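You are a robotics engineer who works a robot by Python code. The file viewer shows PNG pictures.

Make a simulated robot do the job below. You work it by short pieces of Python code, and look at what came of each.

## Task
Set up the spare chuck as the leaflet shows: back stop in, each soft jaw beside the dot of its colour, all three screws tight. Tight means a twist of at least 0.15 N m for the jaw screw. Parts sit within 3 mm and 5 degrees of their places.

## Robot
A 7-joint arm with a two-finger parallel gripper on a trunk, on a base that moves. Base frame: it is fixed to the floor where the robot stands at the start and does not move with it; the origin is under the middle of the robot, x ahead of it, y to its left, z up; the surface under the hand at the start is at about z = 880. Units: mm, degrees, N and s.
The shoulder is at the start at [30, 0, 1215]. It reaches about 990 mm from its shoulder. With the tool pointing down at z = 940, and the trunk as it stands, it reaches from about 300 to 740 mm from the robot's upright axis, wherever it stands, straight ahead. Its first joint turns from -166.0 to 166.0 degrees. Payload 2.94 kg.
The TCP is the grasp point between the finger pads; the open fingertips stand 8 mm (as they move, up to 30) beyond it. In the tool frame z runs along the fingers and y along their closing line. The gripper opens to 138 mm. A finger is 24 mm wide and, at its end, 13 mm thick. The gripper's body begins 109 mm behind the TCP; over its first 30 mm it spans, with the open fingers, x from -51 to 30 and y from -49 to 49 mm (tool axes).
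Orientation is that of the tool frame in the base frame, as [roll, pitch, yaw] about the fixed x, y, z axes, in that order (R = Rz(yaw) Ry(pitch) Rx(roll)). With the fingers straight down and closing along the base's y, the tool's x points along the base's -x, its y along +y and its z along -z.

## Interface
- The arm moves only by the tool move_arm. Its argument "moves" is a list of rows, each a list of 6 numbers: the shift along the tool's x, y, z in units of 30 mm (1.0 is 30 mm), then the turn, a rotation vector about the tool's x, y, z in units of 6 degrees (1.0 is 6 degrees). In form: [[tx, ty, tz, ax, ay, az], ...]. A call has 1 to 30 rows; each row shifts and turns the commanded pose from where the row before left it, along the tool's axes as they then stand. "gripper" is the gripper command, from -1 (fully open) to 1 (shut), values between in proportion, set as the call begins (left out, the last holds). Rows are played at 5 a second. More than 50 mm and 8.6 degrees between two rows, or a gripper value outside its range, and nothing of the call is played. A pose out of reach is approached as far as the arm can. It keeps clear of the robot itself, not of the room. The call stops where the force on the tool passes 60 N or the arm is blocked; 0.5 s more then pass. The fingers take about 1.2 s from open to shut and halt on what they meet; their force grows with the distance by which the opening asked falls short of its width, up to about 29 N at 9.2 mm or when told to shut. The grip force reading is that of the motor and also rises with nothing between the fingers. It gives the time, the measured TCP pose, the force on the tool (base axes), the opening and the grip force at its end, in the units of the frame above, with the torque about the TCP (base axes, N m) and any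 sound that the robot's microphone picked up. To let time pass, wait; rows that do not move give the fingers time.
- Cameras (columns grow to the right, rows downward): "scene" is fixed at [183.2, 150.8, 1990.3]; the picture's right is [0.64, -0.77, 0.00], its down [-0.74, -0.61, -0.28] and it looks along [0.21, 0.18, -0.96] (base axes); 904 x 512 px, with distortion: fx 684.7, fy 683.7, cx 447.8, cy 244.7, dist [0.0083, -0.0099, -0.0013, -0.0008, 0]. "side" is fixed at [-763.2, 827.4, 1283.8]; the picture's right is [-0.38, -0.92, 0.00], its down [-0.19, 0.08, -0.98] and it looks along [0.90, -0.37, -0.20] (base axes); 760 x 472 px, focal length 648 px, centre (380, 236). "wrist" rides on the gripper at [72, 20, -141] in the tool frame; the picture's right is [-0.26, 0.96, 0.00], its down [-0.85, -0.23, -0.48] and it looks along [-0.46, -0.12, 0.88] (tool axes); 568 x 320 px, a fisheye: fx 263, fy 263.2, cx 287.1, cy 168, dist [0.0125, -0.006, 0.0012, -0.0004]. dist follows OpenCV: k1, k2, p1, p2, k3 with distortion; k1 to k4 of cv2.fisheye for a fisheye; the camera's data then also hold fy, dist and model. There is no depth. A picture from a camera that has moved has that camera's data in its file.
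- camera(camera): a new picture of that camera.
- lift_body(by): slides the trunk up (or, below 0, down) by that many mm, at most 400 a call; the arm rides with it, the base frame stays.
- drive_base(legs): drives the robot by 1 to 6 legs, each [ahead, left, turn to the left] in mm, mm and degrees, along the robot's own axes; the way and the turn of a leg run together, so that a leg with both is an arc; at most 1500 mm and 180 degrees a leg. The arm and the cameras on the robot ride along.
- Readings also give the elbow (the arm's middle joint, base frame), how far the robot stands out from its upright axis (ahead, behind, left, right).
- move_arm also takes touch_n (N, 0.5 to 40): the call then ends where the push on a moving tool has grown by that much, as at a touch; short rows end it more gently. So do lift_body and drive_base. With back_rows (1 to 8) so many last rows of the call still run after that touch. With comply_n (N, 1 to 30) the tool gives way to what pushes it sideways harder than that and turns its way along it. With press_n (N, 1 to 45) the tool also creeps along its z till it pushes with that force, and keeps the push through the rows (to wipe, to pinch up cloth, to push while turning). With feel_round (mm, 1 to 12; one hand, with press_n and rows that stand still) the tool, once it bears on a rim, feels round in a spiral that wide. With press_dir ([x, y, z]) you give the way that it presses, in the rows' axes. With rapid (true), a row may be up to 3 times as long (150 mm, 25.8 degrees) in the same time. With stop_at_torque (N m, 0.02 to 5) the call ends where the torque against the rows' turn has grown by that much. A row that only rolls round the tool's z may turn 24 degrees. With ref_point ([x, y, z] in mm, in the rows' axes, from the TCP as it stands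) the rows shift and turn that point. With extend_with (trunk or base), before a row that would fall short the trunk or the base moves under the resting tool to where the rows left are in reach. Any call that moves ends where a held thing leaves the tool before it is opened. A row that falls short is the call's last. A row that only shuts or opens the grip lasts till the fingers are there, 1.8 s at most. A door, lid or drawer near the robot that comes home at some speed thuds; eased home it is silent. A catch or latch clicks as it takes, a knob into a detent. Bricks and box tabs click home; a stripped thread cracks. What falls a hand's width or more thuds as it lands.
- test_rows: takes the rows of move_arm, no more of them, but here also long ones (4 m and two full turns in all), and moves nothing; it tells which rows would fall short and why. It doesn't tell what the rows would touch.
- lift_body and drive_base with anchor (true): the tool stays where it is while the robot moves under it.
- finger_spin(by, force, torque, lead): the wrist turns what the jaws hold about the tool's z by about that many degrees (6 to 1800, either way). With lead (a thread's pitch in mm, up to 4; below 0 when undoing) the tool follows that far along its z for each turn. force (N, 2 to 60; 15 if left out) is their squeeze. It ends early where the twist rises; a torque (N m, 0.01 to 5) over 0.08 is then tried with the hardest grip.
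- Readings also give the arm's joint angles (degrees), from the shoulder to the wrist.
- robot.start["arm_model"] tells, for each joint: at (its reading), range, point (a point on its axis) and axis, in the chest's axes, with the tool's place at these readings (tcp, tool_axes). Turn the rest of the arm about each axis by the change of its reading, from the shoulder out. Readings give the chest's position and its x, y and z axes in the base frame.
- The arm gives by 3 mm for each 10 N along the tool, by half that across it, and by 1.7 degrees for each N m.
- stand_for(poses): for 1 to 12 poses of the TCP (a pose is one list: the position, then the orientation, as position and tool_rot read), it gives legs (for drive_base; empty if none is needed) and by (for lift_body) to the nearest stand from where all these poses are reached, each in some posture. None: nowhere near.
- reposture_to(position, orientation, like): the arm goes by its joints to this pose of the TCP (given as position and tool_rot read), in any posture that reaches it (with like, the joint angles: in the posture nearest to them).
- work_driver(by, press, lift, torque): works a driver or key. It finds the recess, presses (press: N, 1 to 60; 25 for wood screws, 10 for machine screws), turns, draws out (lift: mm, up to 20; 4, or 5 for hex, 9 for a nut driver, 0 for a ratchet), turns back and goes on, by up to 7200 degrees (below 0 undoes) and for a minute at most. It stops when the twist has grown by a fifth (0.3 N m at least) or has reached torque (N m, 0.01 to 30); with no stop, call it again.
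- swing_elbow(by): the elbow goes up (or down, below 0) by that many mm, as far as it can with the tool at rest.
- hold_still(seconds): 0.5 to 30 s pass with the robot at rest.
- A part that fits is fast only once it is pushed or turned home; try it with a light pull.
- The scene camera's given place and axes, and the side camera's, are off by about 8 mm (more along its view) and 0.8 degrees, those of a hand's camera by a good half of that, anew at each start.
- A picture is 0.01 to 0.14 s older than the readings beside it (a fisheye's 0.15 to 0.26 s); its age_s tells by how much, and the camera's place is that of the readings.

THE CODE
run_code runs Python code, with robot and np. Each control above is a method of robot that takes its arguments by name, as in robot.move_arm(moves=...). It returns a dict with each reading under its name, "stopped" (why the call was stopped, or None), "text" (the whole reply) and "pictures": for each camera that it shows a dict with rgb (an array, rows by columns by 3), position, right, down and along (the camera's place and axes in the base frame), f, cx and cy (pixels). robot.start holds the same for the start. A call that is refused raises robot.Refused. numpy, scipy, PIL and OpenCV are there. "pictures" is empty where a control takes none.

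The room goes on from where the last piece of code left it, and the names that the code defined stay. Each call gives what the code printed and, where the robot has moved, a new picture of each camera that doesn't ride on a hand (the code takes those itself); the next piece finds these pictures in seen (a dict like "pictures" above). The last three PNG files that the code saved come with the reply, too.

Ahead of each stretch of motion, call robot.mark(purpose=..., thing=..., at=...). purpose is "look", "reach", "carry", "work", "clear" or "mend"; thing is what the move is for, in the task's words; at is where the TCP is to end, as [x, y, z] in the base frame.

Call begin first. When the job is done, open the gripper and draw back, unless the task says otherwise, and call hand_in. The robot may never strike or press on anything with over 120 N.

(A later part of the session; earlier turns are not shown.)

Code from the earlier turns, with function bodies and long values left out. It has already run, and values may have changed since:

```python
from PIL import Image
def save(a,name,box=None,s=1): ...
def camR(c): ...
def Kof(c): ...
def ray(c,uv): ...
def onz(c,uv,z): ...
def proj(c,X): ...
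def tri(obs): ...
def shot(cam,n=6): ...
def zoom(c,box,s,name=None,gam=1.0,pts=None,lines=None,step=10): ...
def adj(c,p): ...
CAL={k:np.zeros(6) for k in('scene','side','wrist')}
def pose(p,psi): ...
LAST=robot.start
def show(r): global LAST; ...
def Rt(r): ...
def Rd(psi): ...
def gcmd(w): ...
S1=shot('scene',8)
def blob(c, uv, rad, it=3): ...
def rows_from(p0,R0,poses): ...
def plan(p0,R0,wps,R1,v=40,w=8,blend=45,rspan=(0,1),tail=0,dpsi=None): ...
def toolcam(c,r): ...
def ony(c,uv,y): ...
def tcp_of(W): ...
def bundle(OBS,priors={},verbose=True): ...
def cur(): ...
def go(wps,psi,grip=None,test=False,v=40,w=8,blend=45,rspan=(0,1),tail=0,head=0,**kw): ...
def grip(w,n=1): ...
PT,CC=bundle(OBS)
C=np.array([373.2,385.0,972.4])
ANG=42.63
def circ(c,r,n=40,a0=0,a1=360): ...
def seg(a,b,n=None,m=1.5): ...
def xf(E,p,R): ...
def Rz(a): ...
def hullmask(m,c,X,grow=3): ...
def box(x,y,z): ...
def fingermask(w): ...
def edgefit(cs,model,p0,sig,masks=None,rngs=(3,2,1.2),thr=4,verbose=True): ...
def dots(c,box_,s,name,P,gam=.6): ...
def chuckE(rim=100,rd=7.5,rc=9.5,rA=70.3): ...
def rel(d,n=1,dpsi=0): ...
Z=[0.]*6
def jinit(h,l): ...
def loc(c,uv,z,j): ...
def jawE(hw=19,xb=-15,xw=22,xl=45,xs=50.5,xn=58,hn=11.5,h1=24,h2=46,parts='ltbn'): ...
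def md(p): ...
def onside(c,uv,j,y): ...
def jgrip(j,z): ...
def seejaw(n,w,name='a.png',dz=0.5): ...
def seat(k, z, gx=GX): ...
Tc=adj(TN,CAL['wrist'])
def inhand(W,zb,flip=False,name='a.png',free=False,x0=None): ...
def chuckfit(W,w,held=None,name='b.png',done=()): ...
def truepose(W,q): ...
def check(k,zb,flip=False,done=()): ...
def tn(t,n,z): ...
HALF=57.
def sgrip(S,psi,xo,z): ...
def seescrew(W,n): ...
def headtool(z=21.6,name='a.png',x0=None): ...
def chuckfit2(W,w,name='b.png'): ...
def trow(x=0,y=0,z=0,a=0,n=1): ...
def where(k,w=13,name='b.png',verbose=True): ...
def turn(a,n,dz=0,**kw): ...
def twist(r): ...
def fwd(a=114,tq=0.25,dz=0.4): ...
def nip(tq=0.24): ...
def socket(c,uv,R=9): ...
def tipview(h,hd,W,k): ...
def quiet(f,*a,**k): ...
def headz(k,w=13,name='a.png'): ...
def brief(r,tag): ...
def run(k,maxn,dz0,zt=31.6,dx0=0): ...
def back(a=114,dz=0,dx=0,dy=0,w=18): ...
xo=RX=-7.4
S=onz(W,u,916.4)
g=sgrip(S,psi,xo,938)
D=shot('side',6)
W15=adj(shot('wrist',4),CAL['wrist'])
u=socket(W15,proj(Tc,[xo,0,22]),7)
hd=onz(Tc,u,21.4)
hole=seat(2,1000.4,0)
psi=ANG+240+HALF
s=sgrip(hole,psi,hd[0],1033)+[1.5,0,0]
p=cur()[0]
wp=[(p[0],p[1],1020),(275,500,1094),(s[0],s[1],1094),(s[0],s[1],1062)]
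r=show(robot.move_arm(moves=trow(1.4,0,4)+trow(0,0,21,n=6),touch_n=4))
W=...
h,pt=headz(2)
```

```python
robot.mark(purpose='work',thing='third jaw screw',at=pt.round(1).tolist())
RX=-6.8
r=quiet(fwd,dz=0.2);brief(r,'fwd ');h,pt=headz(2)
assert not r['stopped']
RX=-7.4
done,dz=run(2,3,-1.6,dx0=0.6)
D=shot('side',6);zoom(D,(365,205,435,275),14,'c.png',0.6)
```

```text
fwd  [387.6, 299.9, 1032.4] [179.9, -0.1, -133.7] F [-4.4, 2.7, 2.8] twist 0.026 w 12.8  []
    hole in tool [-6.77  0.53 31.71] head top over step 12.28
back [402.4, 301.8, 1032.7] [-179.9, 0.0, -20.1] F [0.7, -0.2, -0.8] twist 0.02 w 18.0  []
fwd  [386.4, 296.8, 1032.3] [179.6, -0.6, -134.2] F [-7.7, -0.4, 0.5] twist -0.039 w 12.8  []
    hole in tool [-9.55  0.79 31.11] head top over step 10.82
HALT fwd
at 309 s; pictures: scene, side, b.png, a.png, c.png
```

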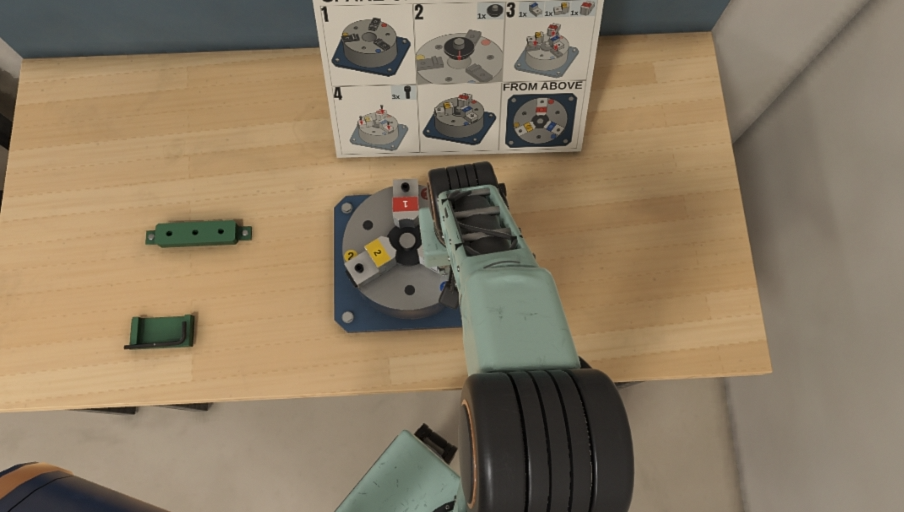

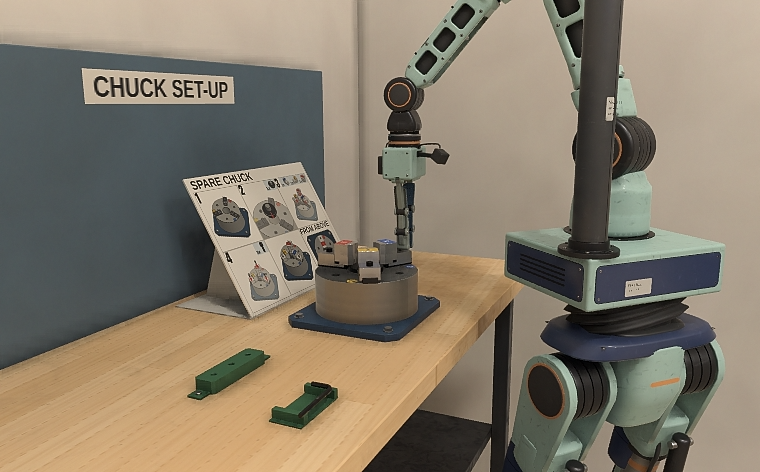

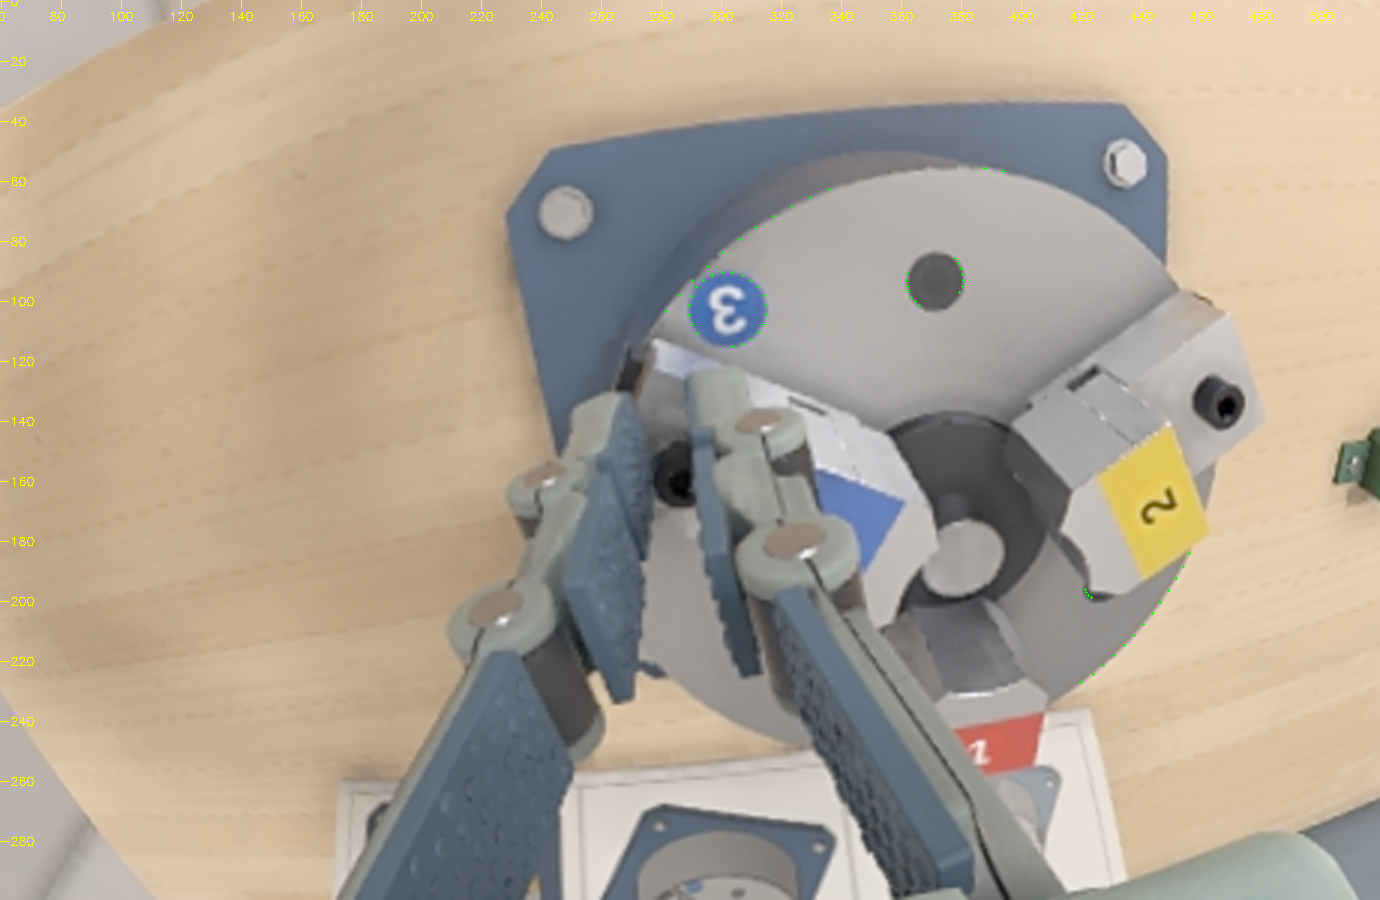

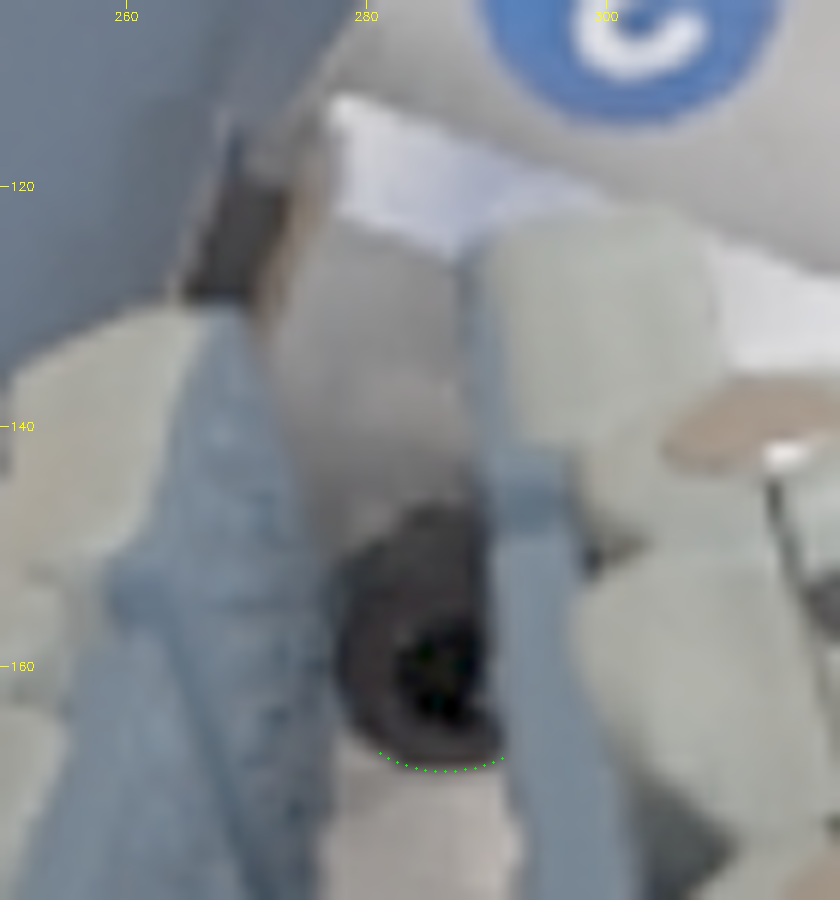

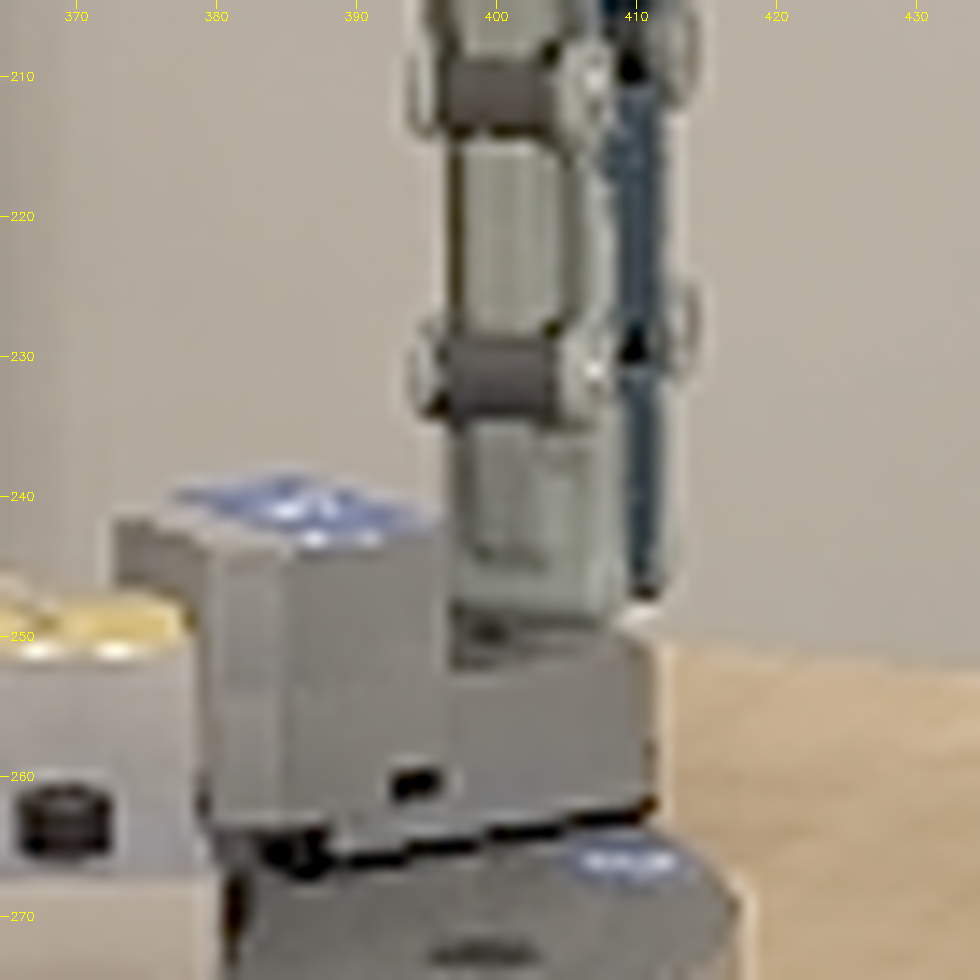

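```python
rows=[list(r) for r in trow(a=-114,n=14)];rows[0][:3]=[0.8/30,1.8/30,-0.3/30]
r=quiet(show,robot.move_arm(moves=[Z]+rows,ref_point=[RX,0.1,0],gripper=gcmd(18)));brief(r,'back')
W=adj(shot('wrist',3),CAL['wrist']);u=socket(W,proj(Tc,[RX,0,21]),7);print(onz(Tc,u,20.5))
assert np.linalg.norm(r['ft_force'])<4
r=quiet(fwd);brief(r,'fwd ');h,pt=headz(2)
if not r['stopped'] and abs(h[0]-RX)<1.5:
    done,dz=run(2,11,float(np.clip(0.6*(h[2]-31.6),-.8,1)),dx0=0.5*(h[0]-RX))
```

```text
back [400.2, 303.5, 1032.4] [179.9, 0.0, -20.2] F [0.6, -1.0, -0.2] twist 0.014 w 18.2  []
[-7.28  0.53 20.5 ]
fwd  [386.9, 298.6, 1033.4] [179.8, -0.1, -134.4] F [-2.5, -0.7, -0.3] twist 0.0 w 13.1  []
    hole in tool [-7.55  0.58 31.6 ] head top over step 11.05
back [400.2, 302.8, 1033.7] [179.7, -0.2, -20.3] F [-0.2, -0.6, 0.1] twist 0.015 w 17.9  []
fwd  [387.2, 298.4, 1032.9] [179.8, -0.1, -134.6] F [-3.2, -0.1, -0.7] twist -0.007 w 13.1  []
    hole in tool [-7.06  0.51 31.86] head top over step 10.58
back [402.3, 301.7, 1033.3] [-179.9, -0.1, -20.0] F [-1.3, 0.0, 0.0] twist -0.013 w 18.2  []
fwd  [387.6, 297.3, 1033.3] [-179.8, -0.3, -134.2] F [-3.3, -0.1, 0.8] twist 0.013 w 13.1  []
    hole in tool [-7.73  0.63 31.74] head top over step 10.55
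back [400.2, 302.0, 1034.0] [179.9, -0.3, -20.3] F [-0.4, 0.0, 0.3] twist -0.001 w 17.6  []
fwd  [388.4, 299.0, 1033.7] [-179.9, -0.2, -134.4] F [-3.1, -0.1, -0.1] twist 0.034 w 11.6  []
    hole in tool [-7.73  0.69 32.26] head top over step 10.11
back [401.5, 301.6, 1033.4] [179.9, -0.1, -20.0] F [0.4, -0.7, -0.6] twist 0.016 w 17.4  []
fwd  [387.8, 298.8, 1033.4] [-179.9, -0.4, -134.3] F [-4.3, -1.1, -0.2] twist 0.033 w 11.6  []
    hole in tool [-7.45  0.6  31.73] head top over step 9.71
back [400.1, 302.3, 1033.2] [179.7, -0.2, -20.2] F [-0.1, 0.2, -0.2] twist 0.011 w 17.7  []
fwd  [388.1, 298.0, 1033.3] [179.9, -0.1, -134.6] F [-2.8, -0.2, 0.4] twist -0.014 w 11.4  []
    hole in tool [-7.38  0.57 31.31] head top over step 9.32
back [400.7, 302.0, 1032.3] [179.9, -0.1, -20.4] F [0.8, 0.1, 0.0] twist 0.023 w 17.7  []
fwd  [388.4, 298.8, 1032.9] [-180.0, 0.0, -134.4] F [-1.4, -2.1, -0.1] twist 0.003 w 11.5  []
    hole in tool [-7.51  0.38 30.64] head top over step 8.4
back [401.0, 302.1, 1033.5] [179.9, 0.1, -20.0] F [0.7, -0.1, 0.3] twist 0.001 w 17.6  []
fwd  [389.0, 299.1, 1032.8] [179.9, 0.3, -134.4] F [-2.3, 1.2, 0.7] twist 0.021 w 11.4  []
    hole in tool [-6.78  0.46 31.56] head top over step 8.76
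back [402.0, 302.5, 1033.1] [179.7, -0.2, -20.2] F [0.3, -0.3, -1.2] twist 0.019 w 17.8  []
fwd  [387.4, 299.6, 1031.7] [-179.9, -0.2, -134.6] F [-2.6, -1.0, 0.1] twist 0.011 w 11.5  []
    hole in tool [-7.07  0.61 32.04] head top over step 8.94
back [401.6, 300.6, 1032.1] [180.0, -0.2, -20.2] F [0.3, -0.1, -0.6] twist 0.0 w 17.8  []
fwd  [388.9, 298.8, 1032.7] [179.8, -0.2, -134.3] F [-2.7, 0.5, 0.4] twist 0.053 w 11.6  []
    hole in tool [-7.26  0.57 31.51] head top over step 7.82
back [401.3, 302.1, 1033.5] [-180.0, 0.2, -20.5] F [0.3, -0.7, -0.4] twist -0.004 w 17.6  []
fwd  [394.7, 297.5, 1032.2] [179.8, 0.0, -81.8] F [-0.6, -1.7, -0.4] twist -0.026 w 11.3 stopped in row 10: the torque grew by the amount asked; the commanded pose is now the measured one []
    hole in tool [-7.1   0.54 31.27] head top over step 7.81
at 392 s; pictures: scene, side, b.png, a.png
```

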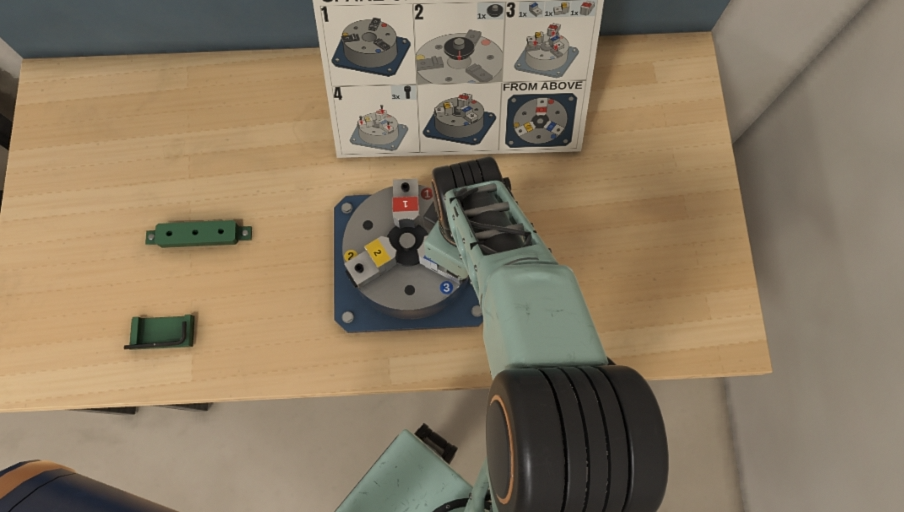

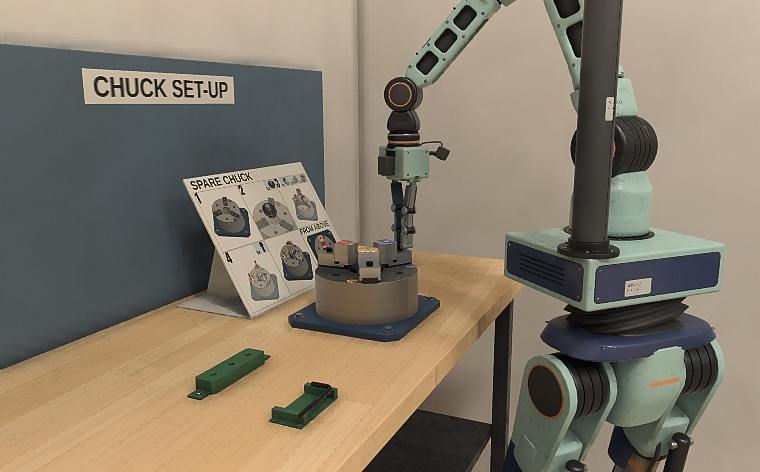

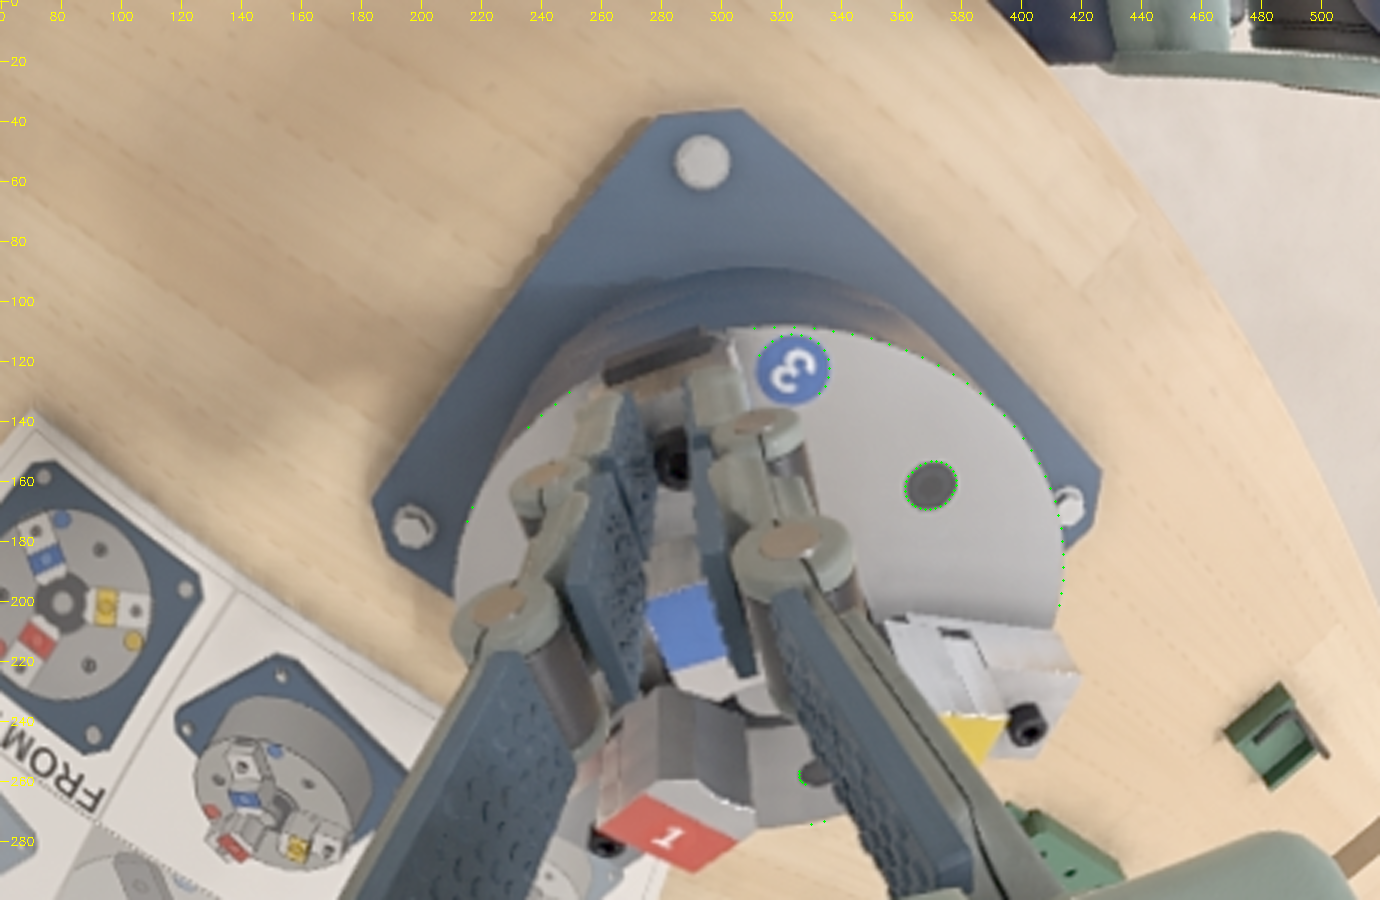

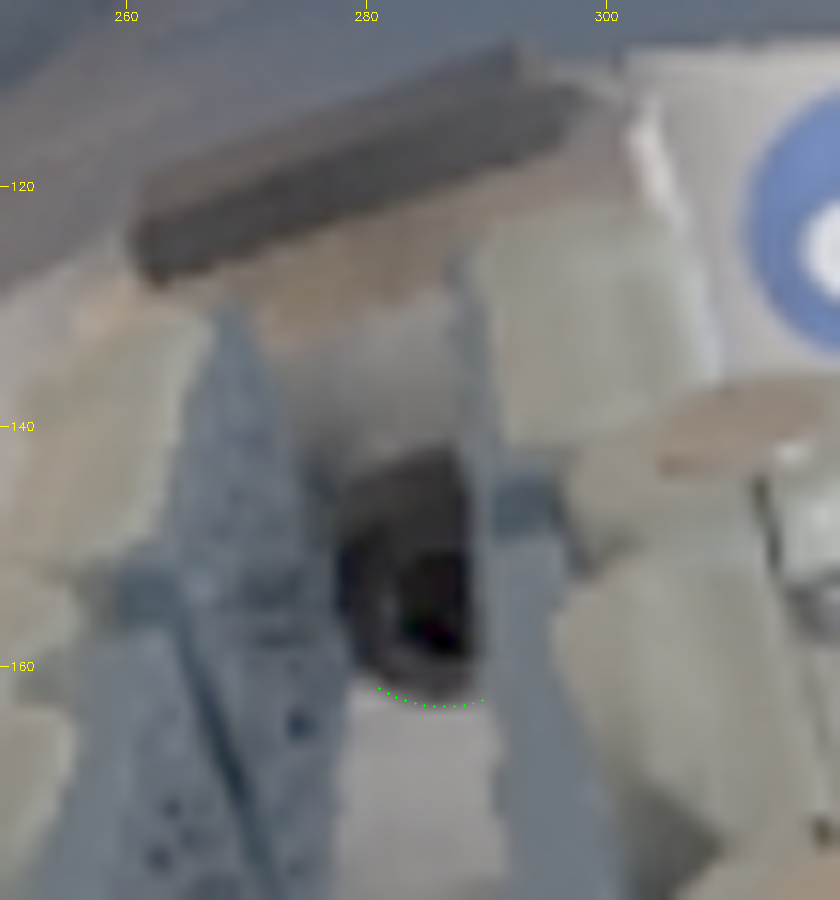

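```python
r=nip(0.24);h,pt=headz(2)
```

```text
pos [394.4, 297.6, 1032.2] rot [179.7, 0.0, -83.3] F [-0.8, 0.1, -0.7] T [-0.01, -0.01, 0.01] w 12.0 ff 28.7 stopped stopped in row 3: the torque grew by the amount asked; the commanded pose is now the measured one t 392.5
    joint angles: [-15.9, 18.7, 28.3, 122.9, -13.1, 41.4, -44.0] | joints allow a turn about the tool's z of: [280.0, -170.0] | stopped in row 3: the torque grew by the amount asked; the commanded pose is now the measured one
    turned 1.5 twist 0.004
    hole in tool [-6.73  0.52 31.13] head top over step 7.51
at 393 s; pictures: scene, side, b.png, a.png
```

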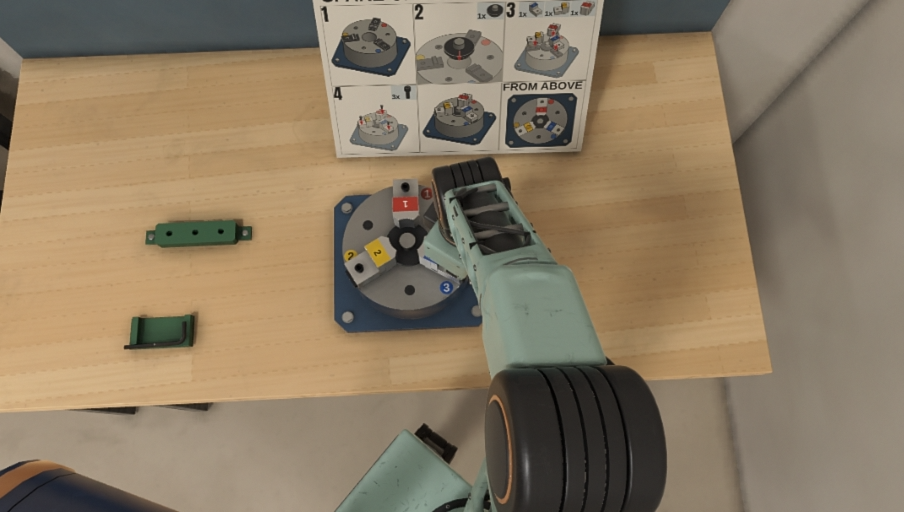

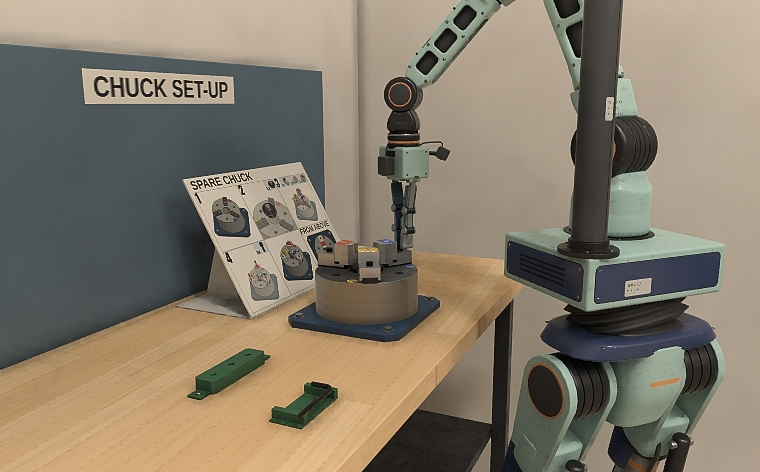

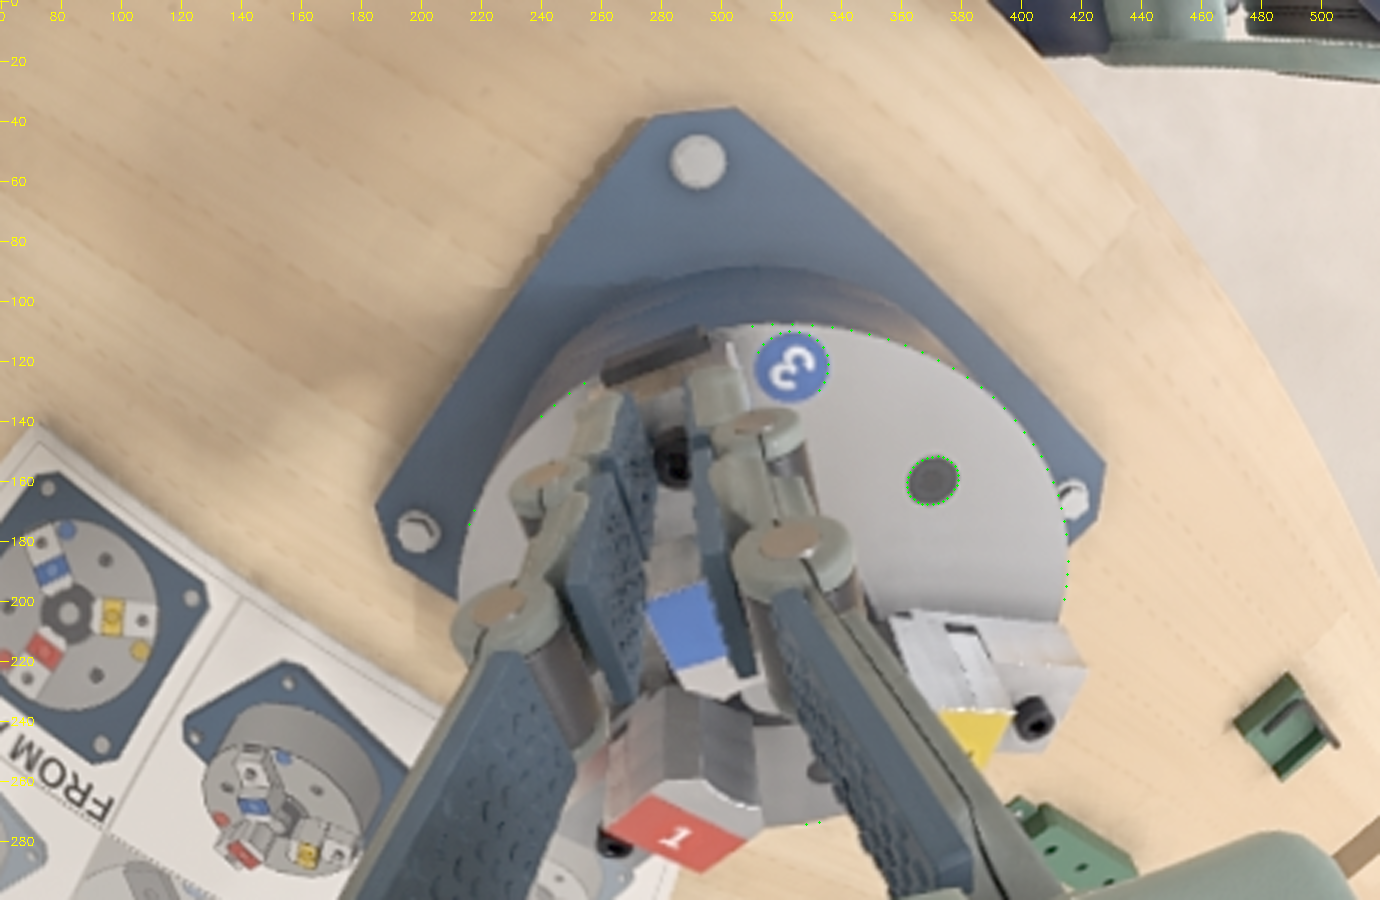

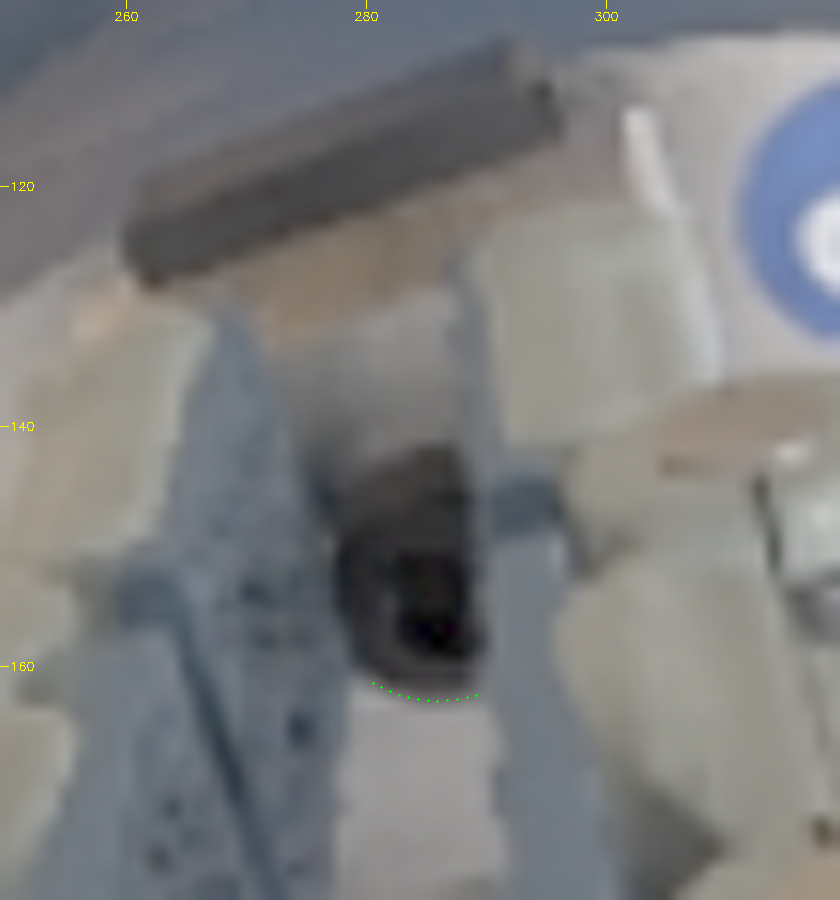

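```python
end=tn(170,490,1170)
robot.mark(purpose='clear',thing='third jaw screw',at=end.tolist())
p=cur()[0]
go([(p[0],p[1],1130),end],LAST['tool_rot'][2],grip=138.2,head=1,tail=1)
Sf=adj(shot('scene',10),CAL['scene']);Df=adj(shot('side',10),CAL['side'])
for k,n in enumerate(['red','yellow','blue']):
    E=jawE(xw=22.7,xl=44.7,xb=-15.3,hw=18.8,parts='ltbn')
    q,P=edgefit(Sf,lambda p:xf(E,seat(k,976.4,0)+[p[0],p[1],0],Rz(ANG+120*k+180+p[2])),[0,0,0],[4,4,5],None,rngs=(2,1.5,1.2),verbose=False);print(n,'offset x,y,yaw',q)
print('knob',onz(Sf,blob(Sf,proj(Sf,C+[0,0,23]),7.8)[0],C[2]+23)-C)
zoom(Sf,(320,80,600,340),4,'a.png',0.7,step=20)
zoom(Df,(300,215,430,300),10,'b.png',0.6)
d=np.abs(Sf['rgb'].astype(int)-S1['rgb']).clip(0,85).astype(np.uint8)*3;Image.fromarray(d).save('c.png')
```

```text
pos [475.5, 208.3, 1170.0] rot [179.7, 0.1, -83.2] F [-1.0, -0.2, 0.4] T [0.02, 0.02, -0.02] w 138.1 ff 0.1 stopped None t 395.9
    joint angles: [-1.4, 8.4, 24.6, 108.6, -3.7, 64.0, -69.5] | joints allow a turn about the tool's z of: [240.0, -100.0]
    cam-tcp [ 476.97  207.97 1170.65] err [1.32 1.19 0.65] rot err [-0.01  0.2  -0.03]
red offset x,y,yaw [0.14 0.13 0.34]
yellow offset x,y,yaw [-0.27  0.41  0.14]
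blue offset x,y,yaw [ 0.29 -0.08  0.1 ]
knob [ 0.61  0.91 23.  ]
at 396 s; pictures: scene, side, a.png, b.png, c.png
```

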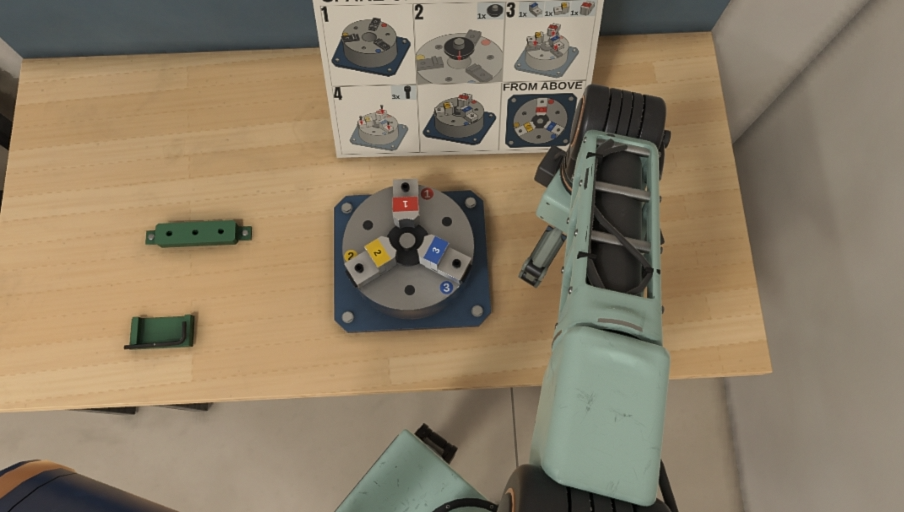

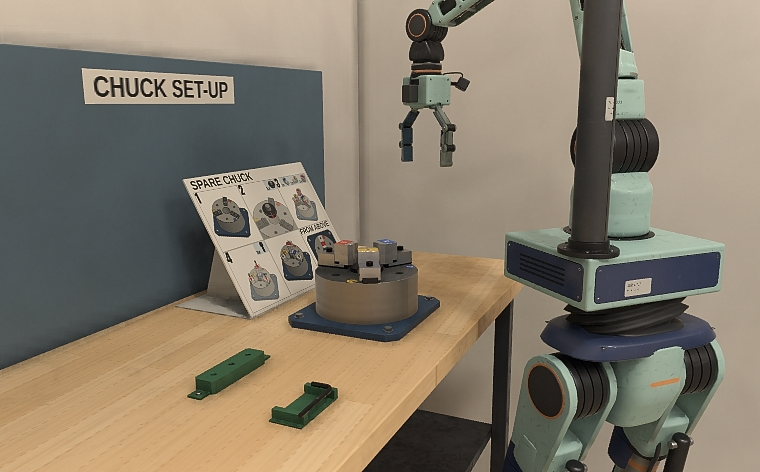

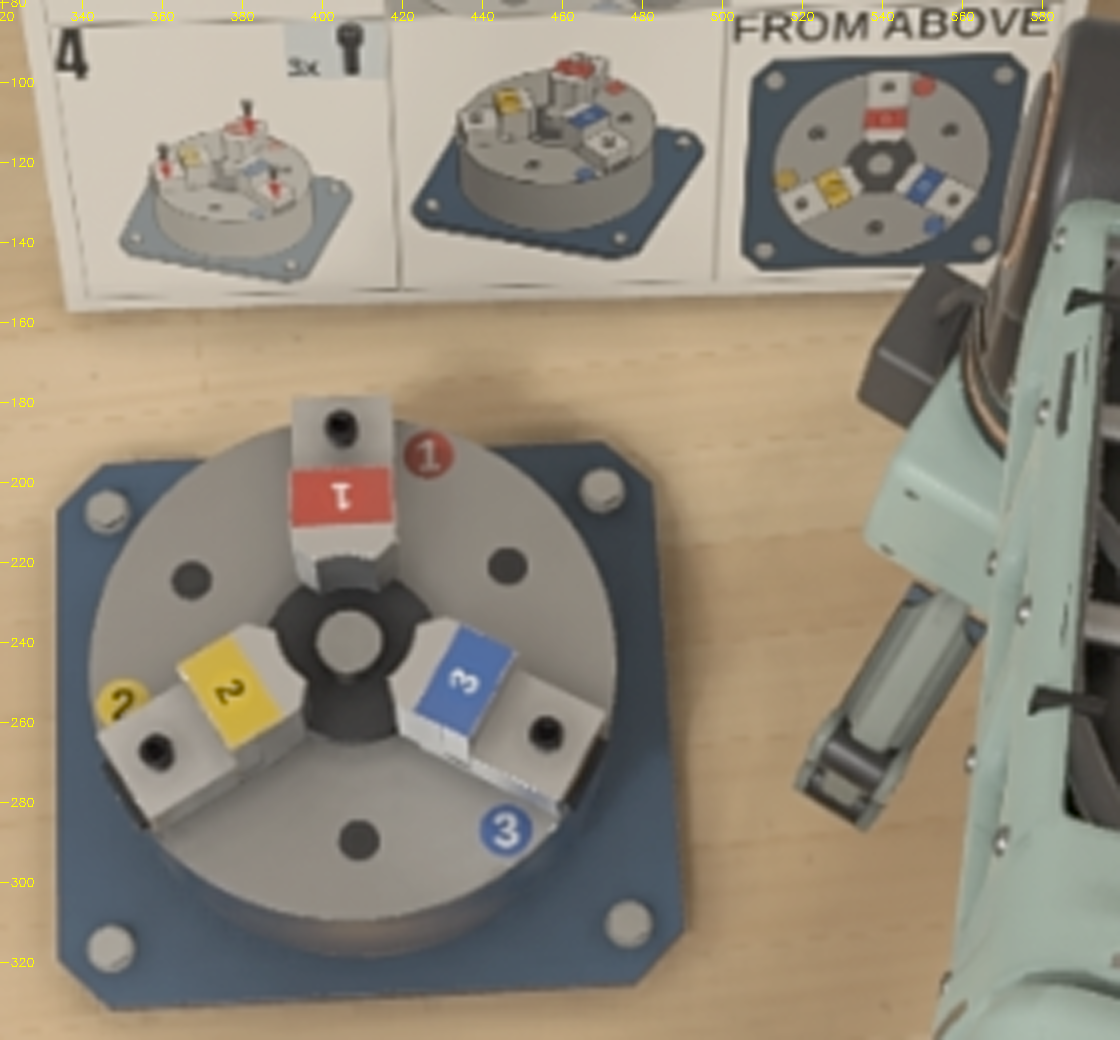

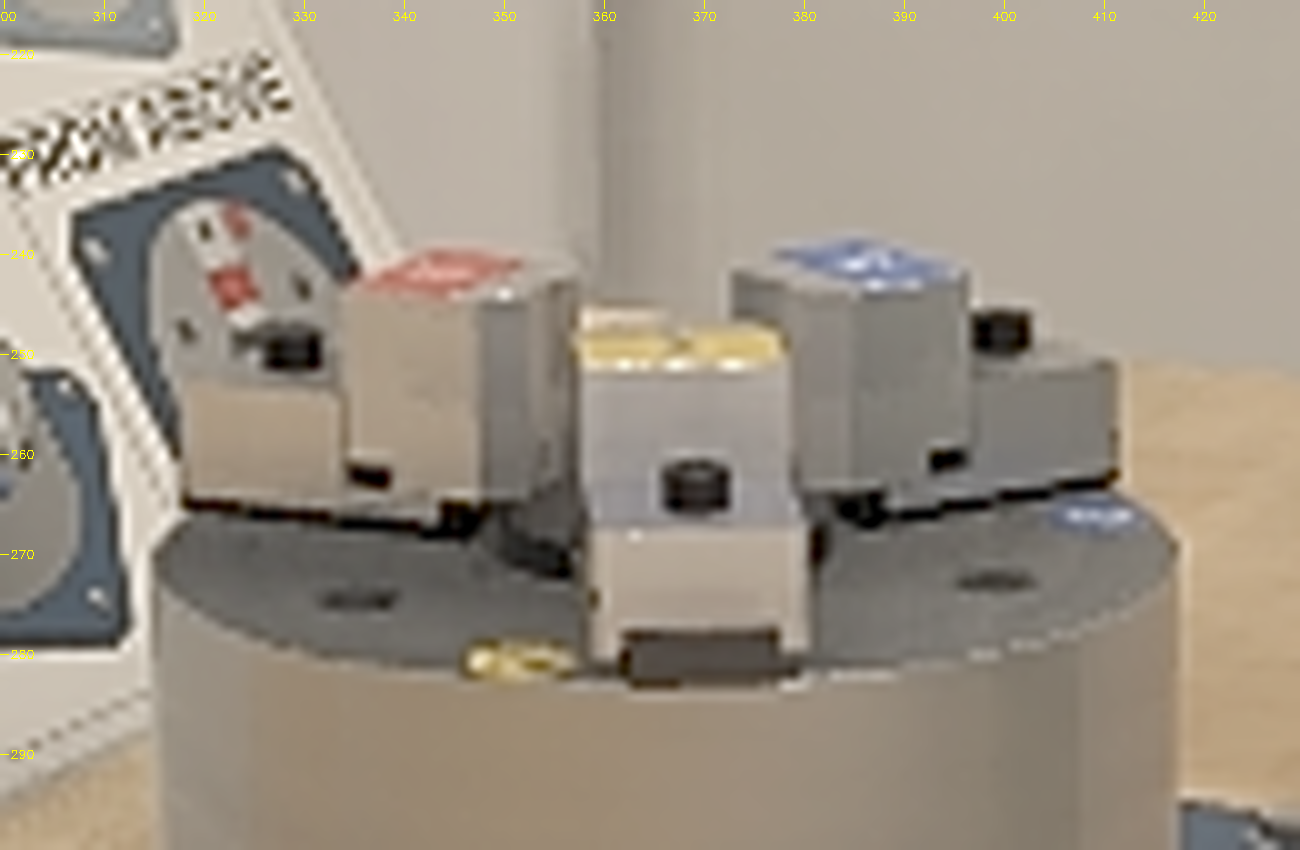

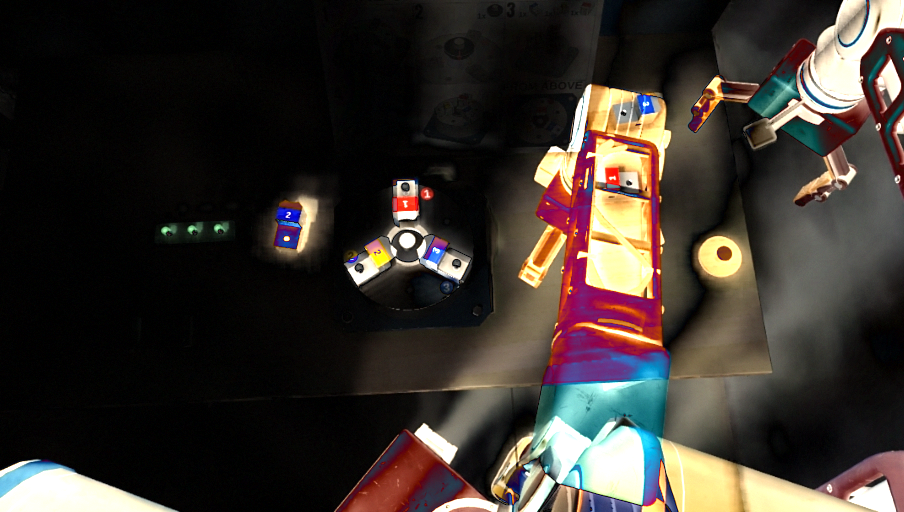

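Request:
hand_in()

```text
Handed in.
```

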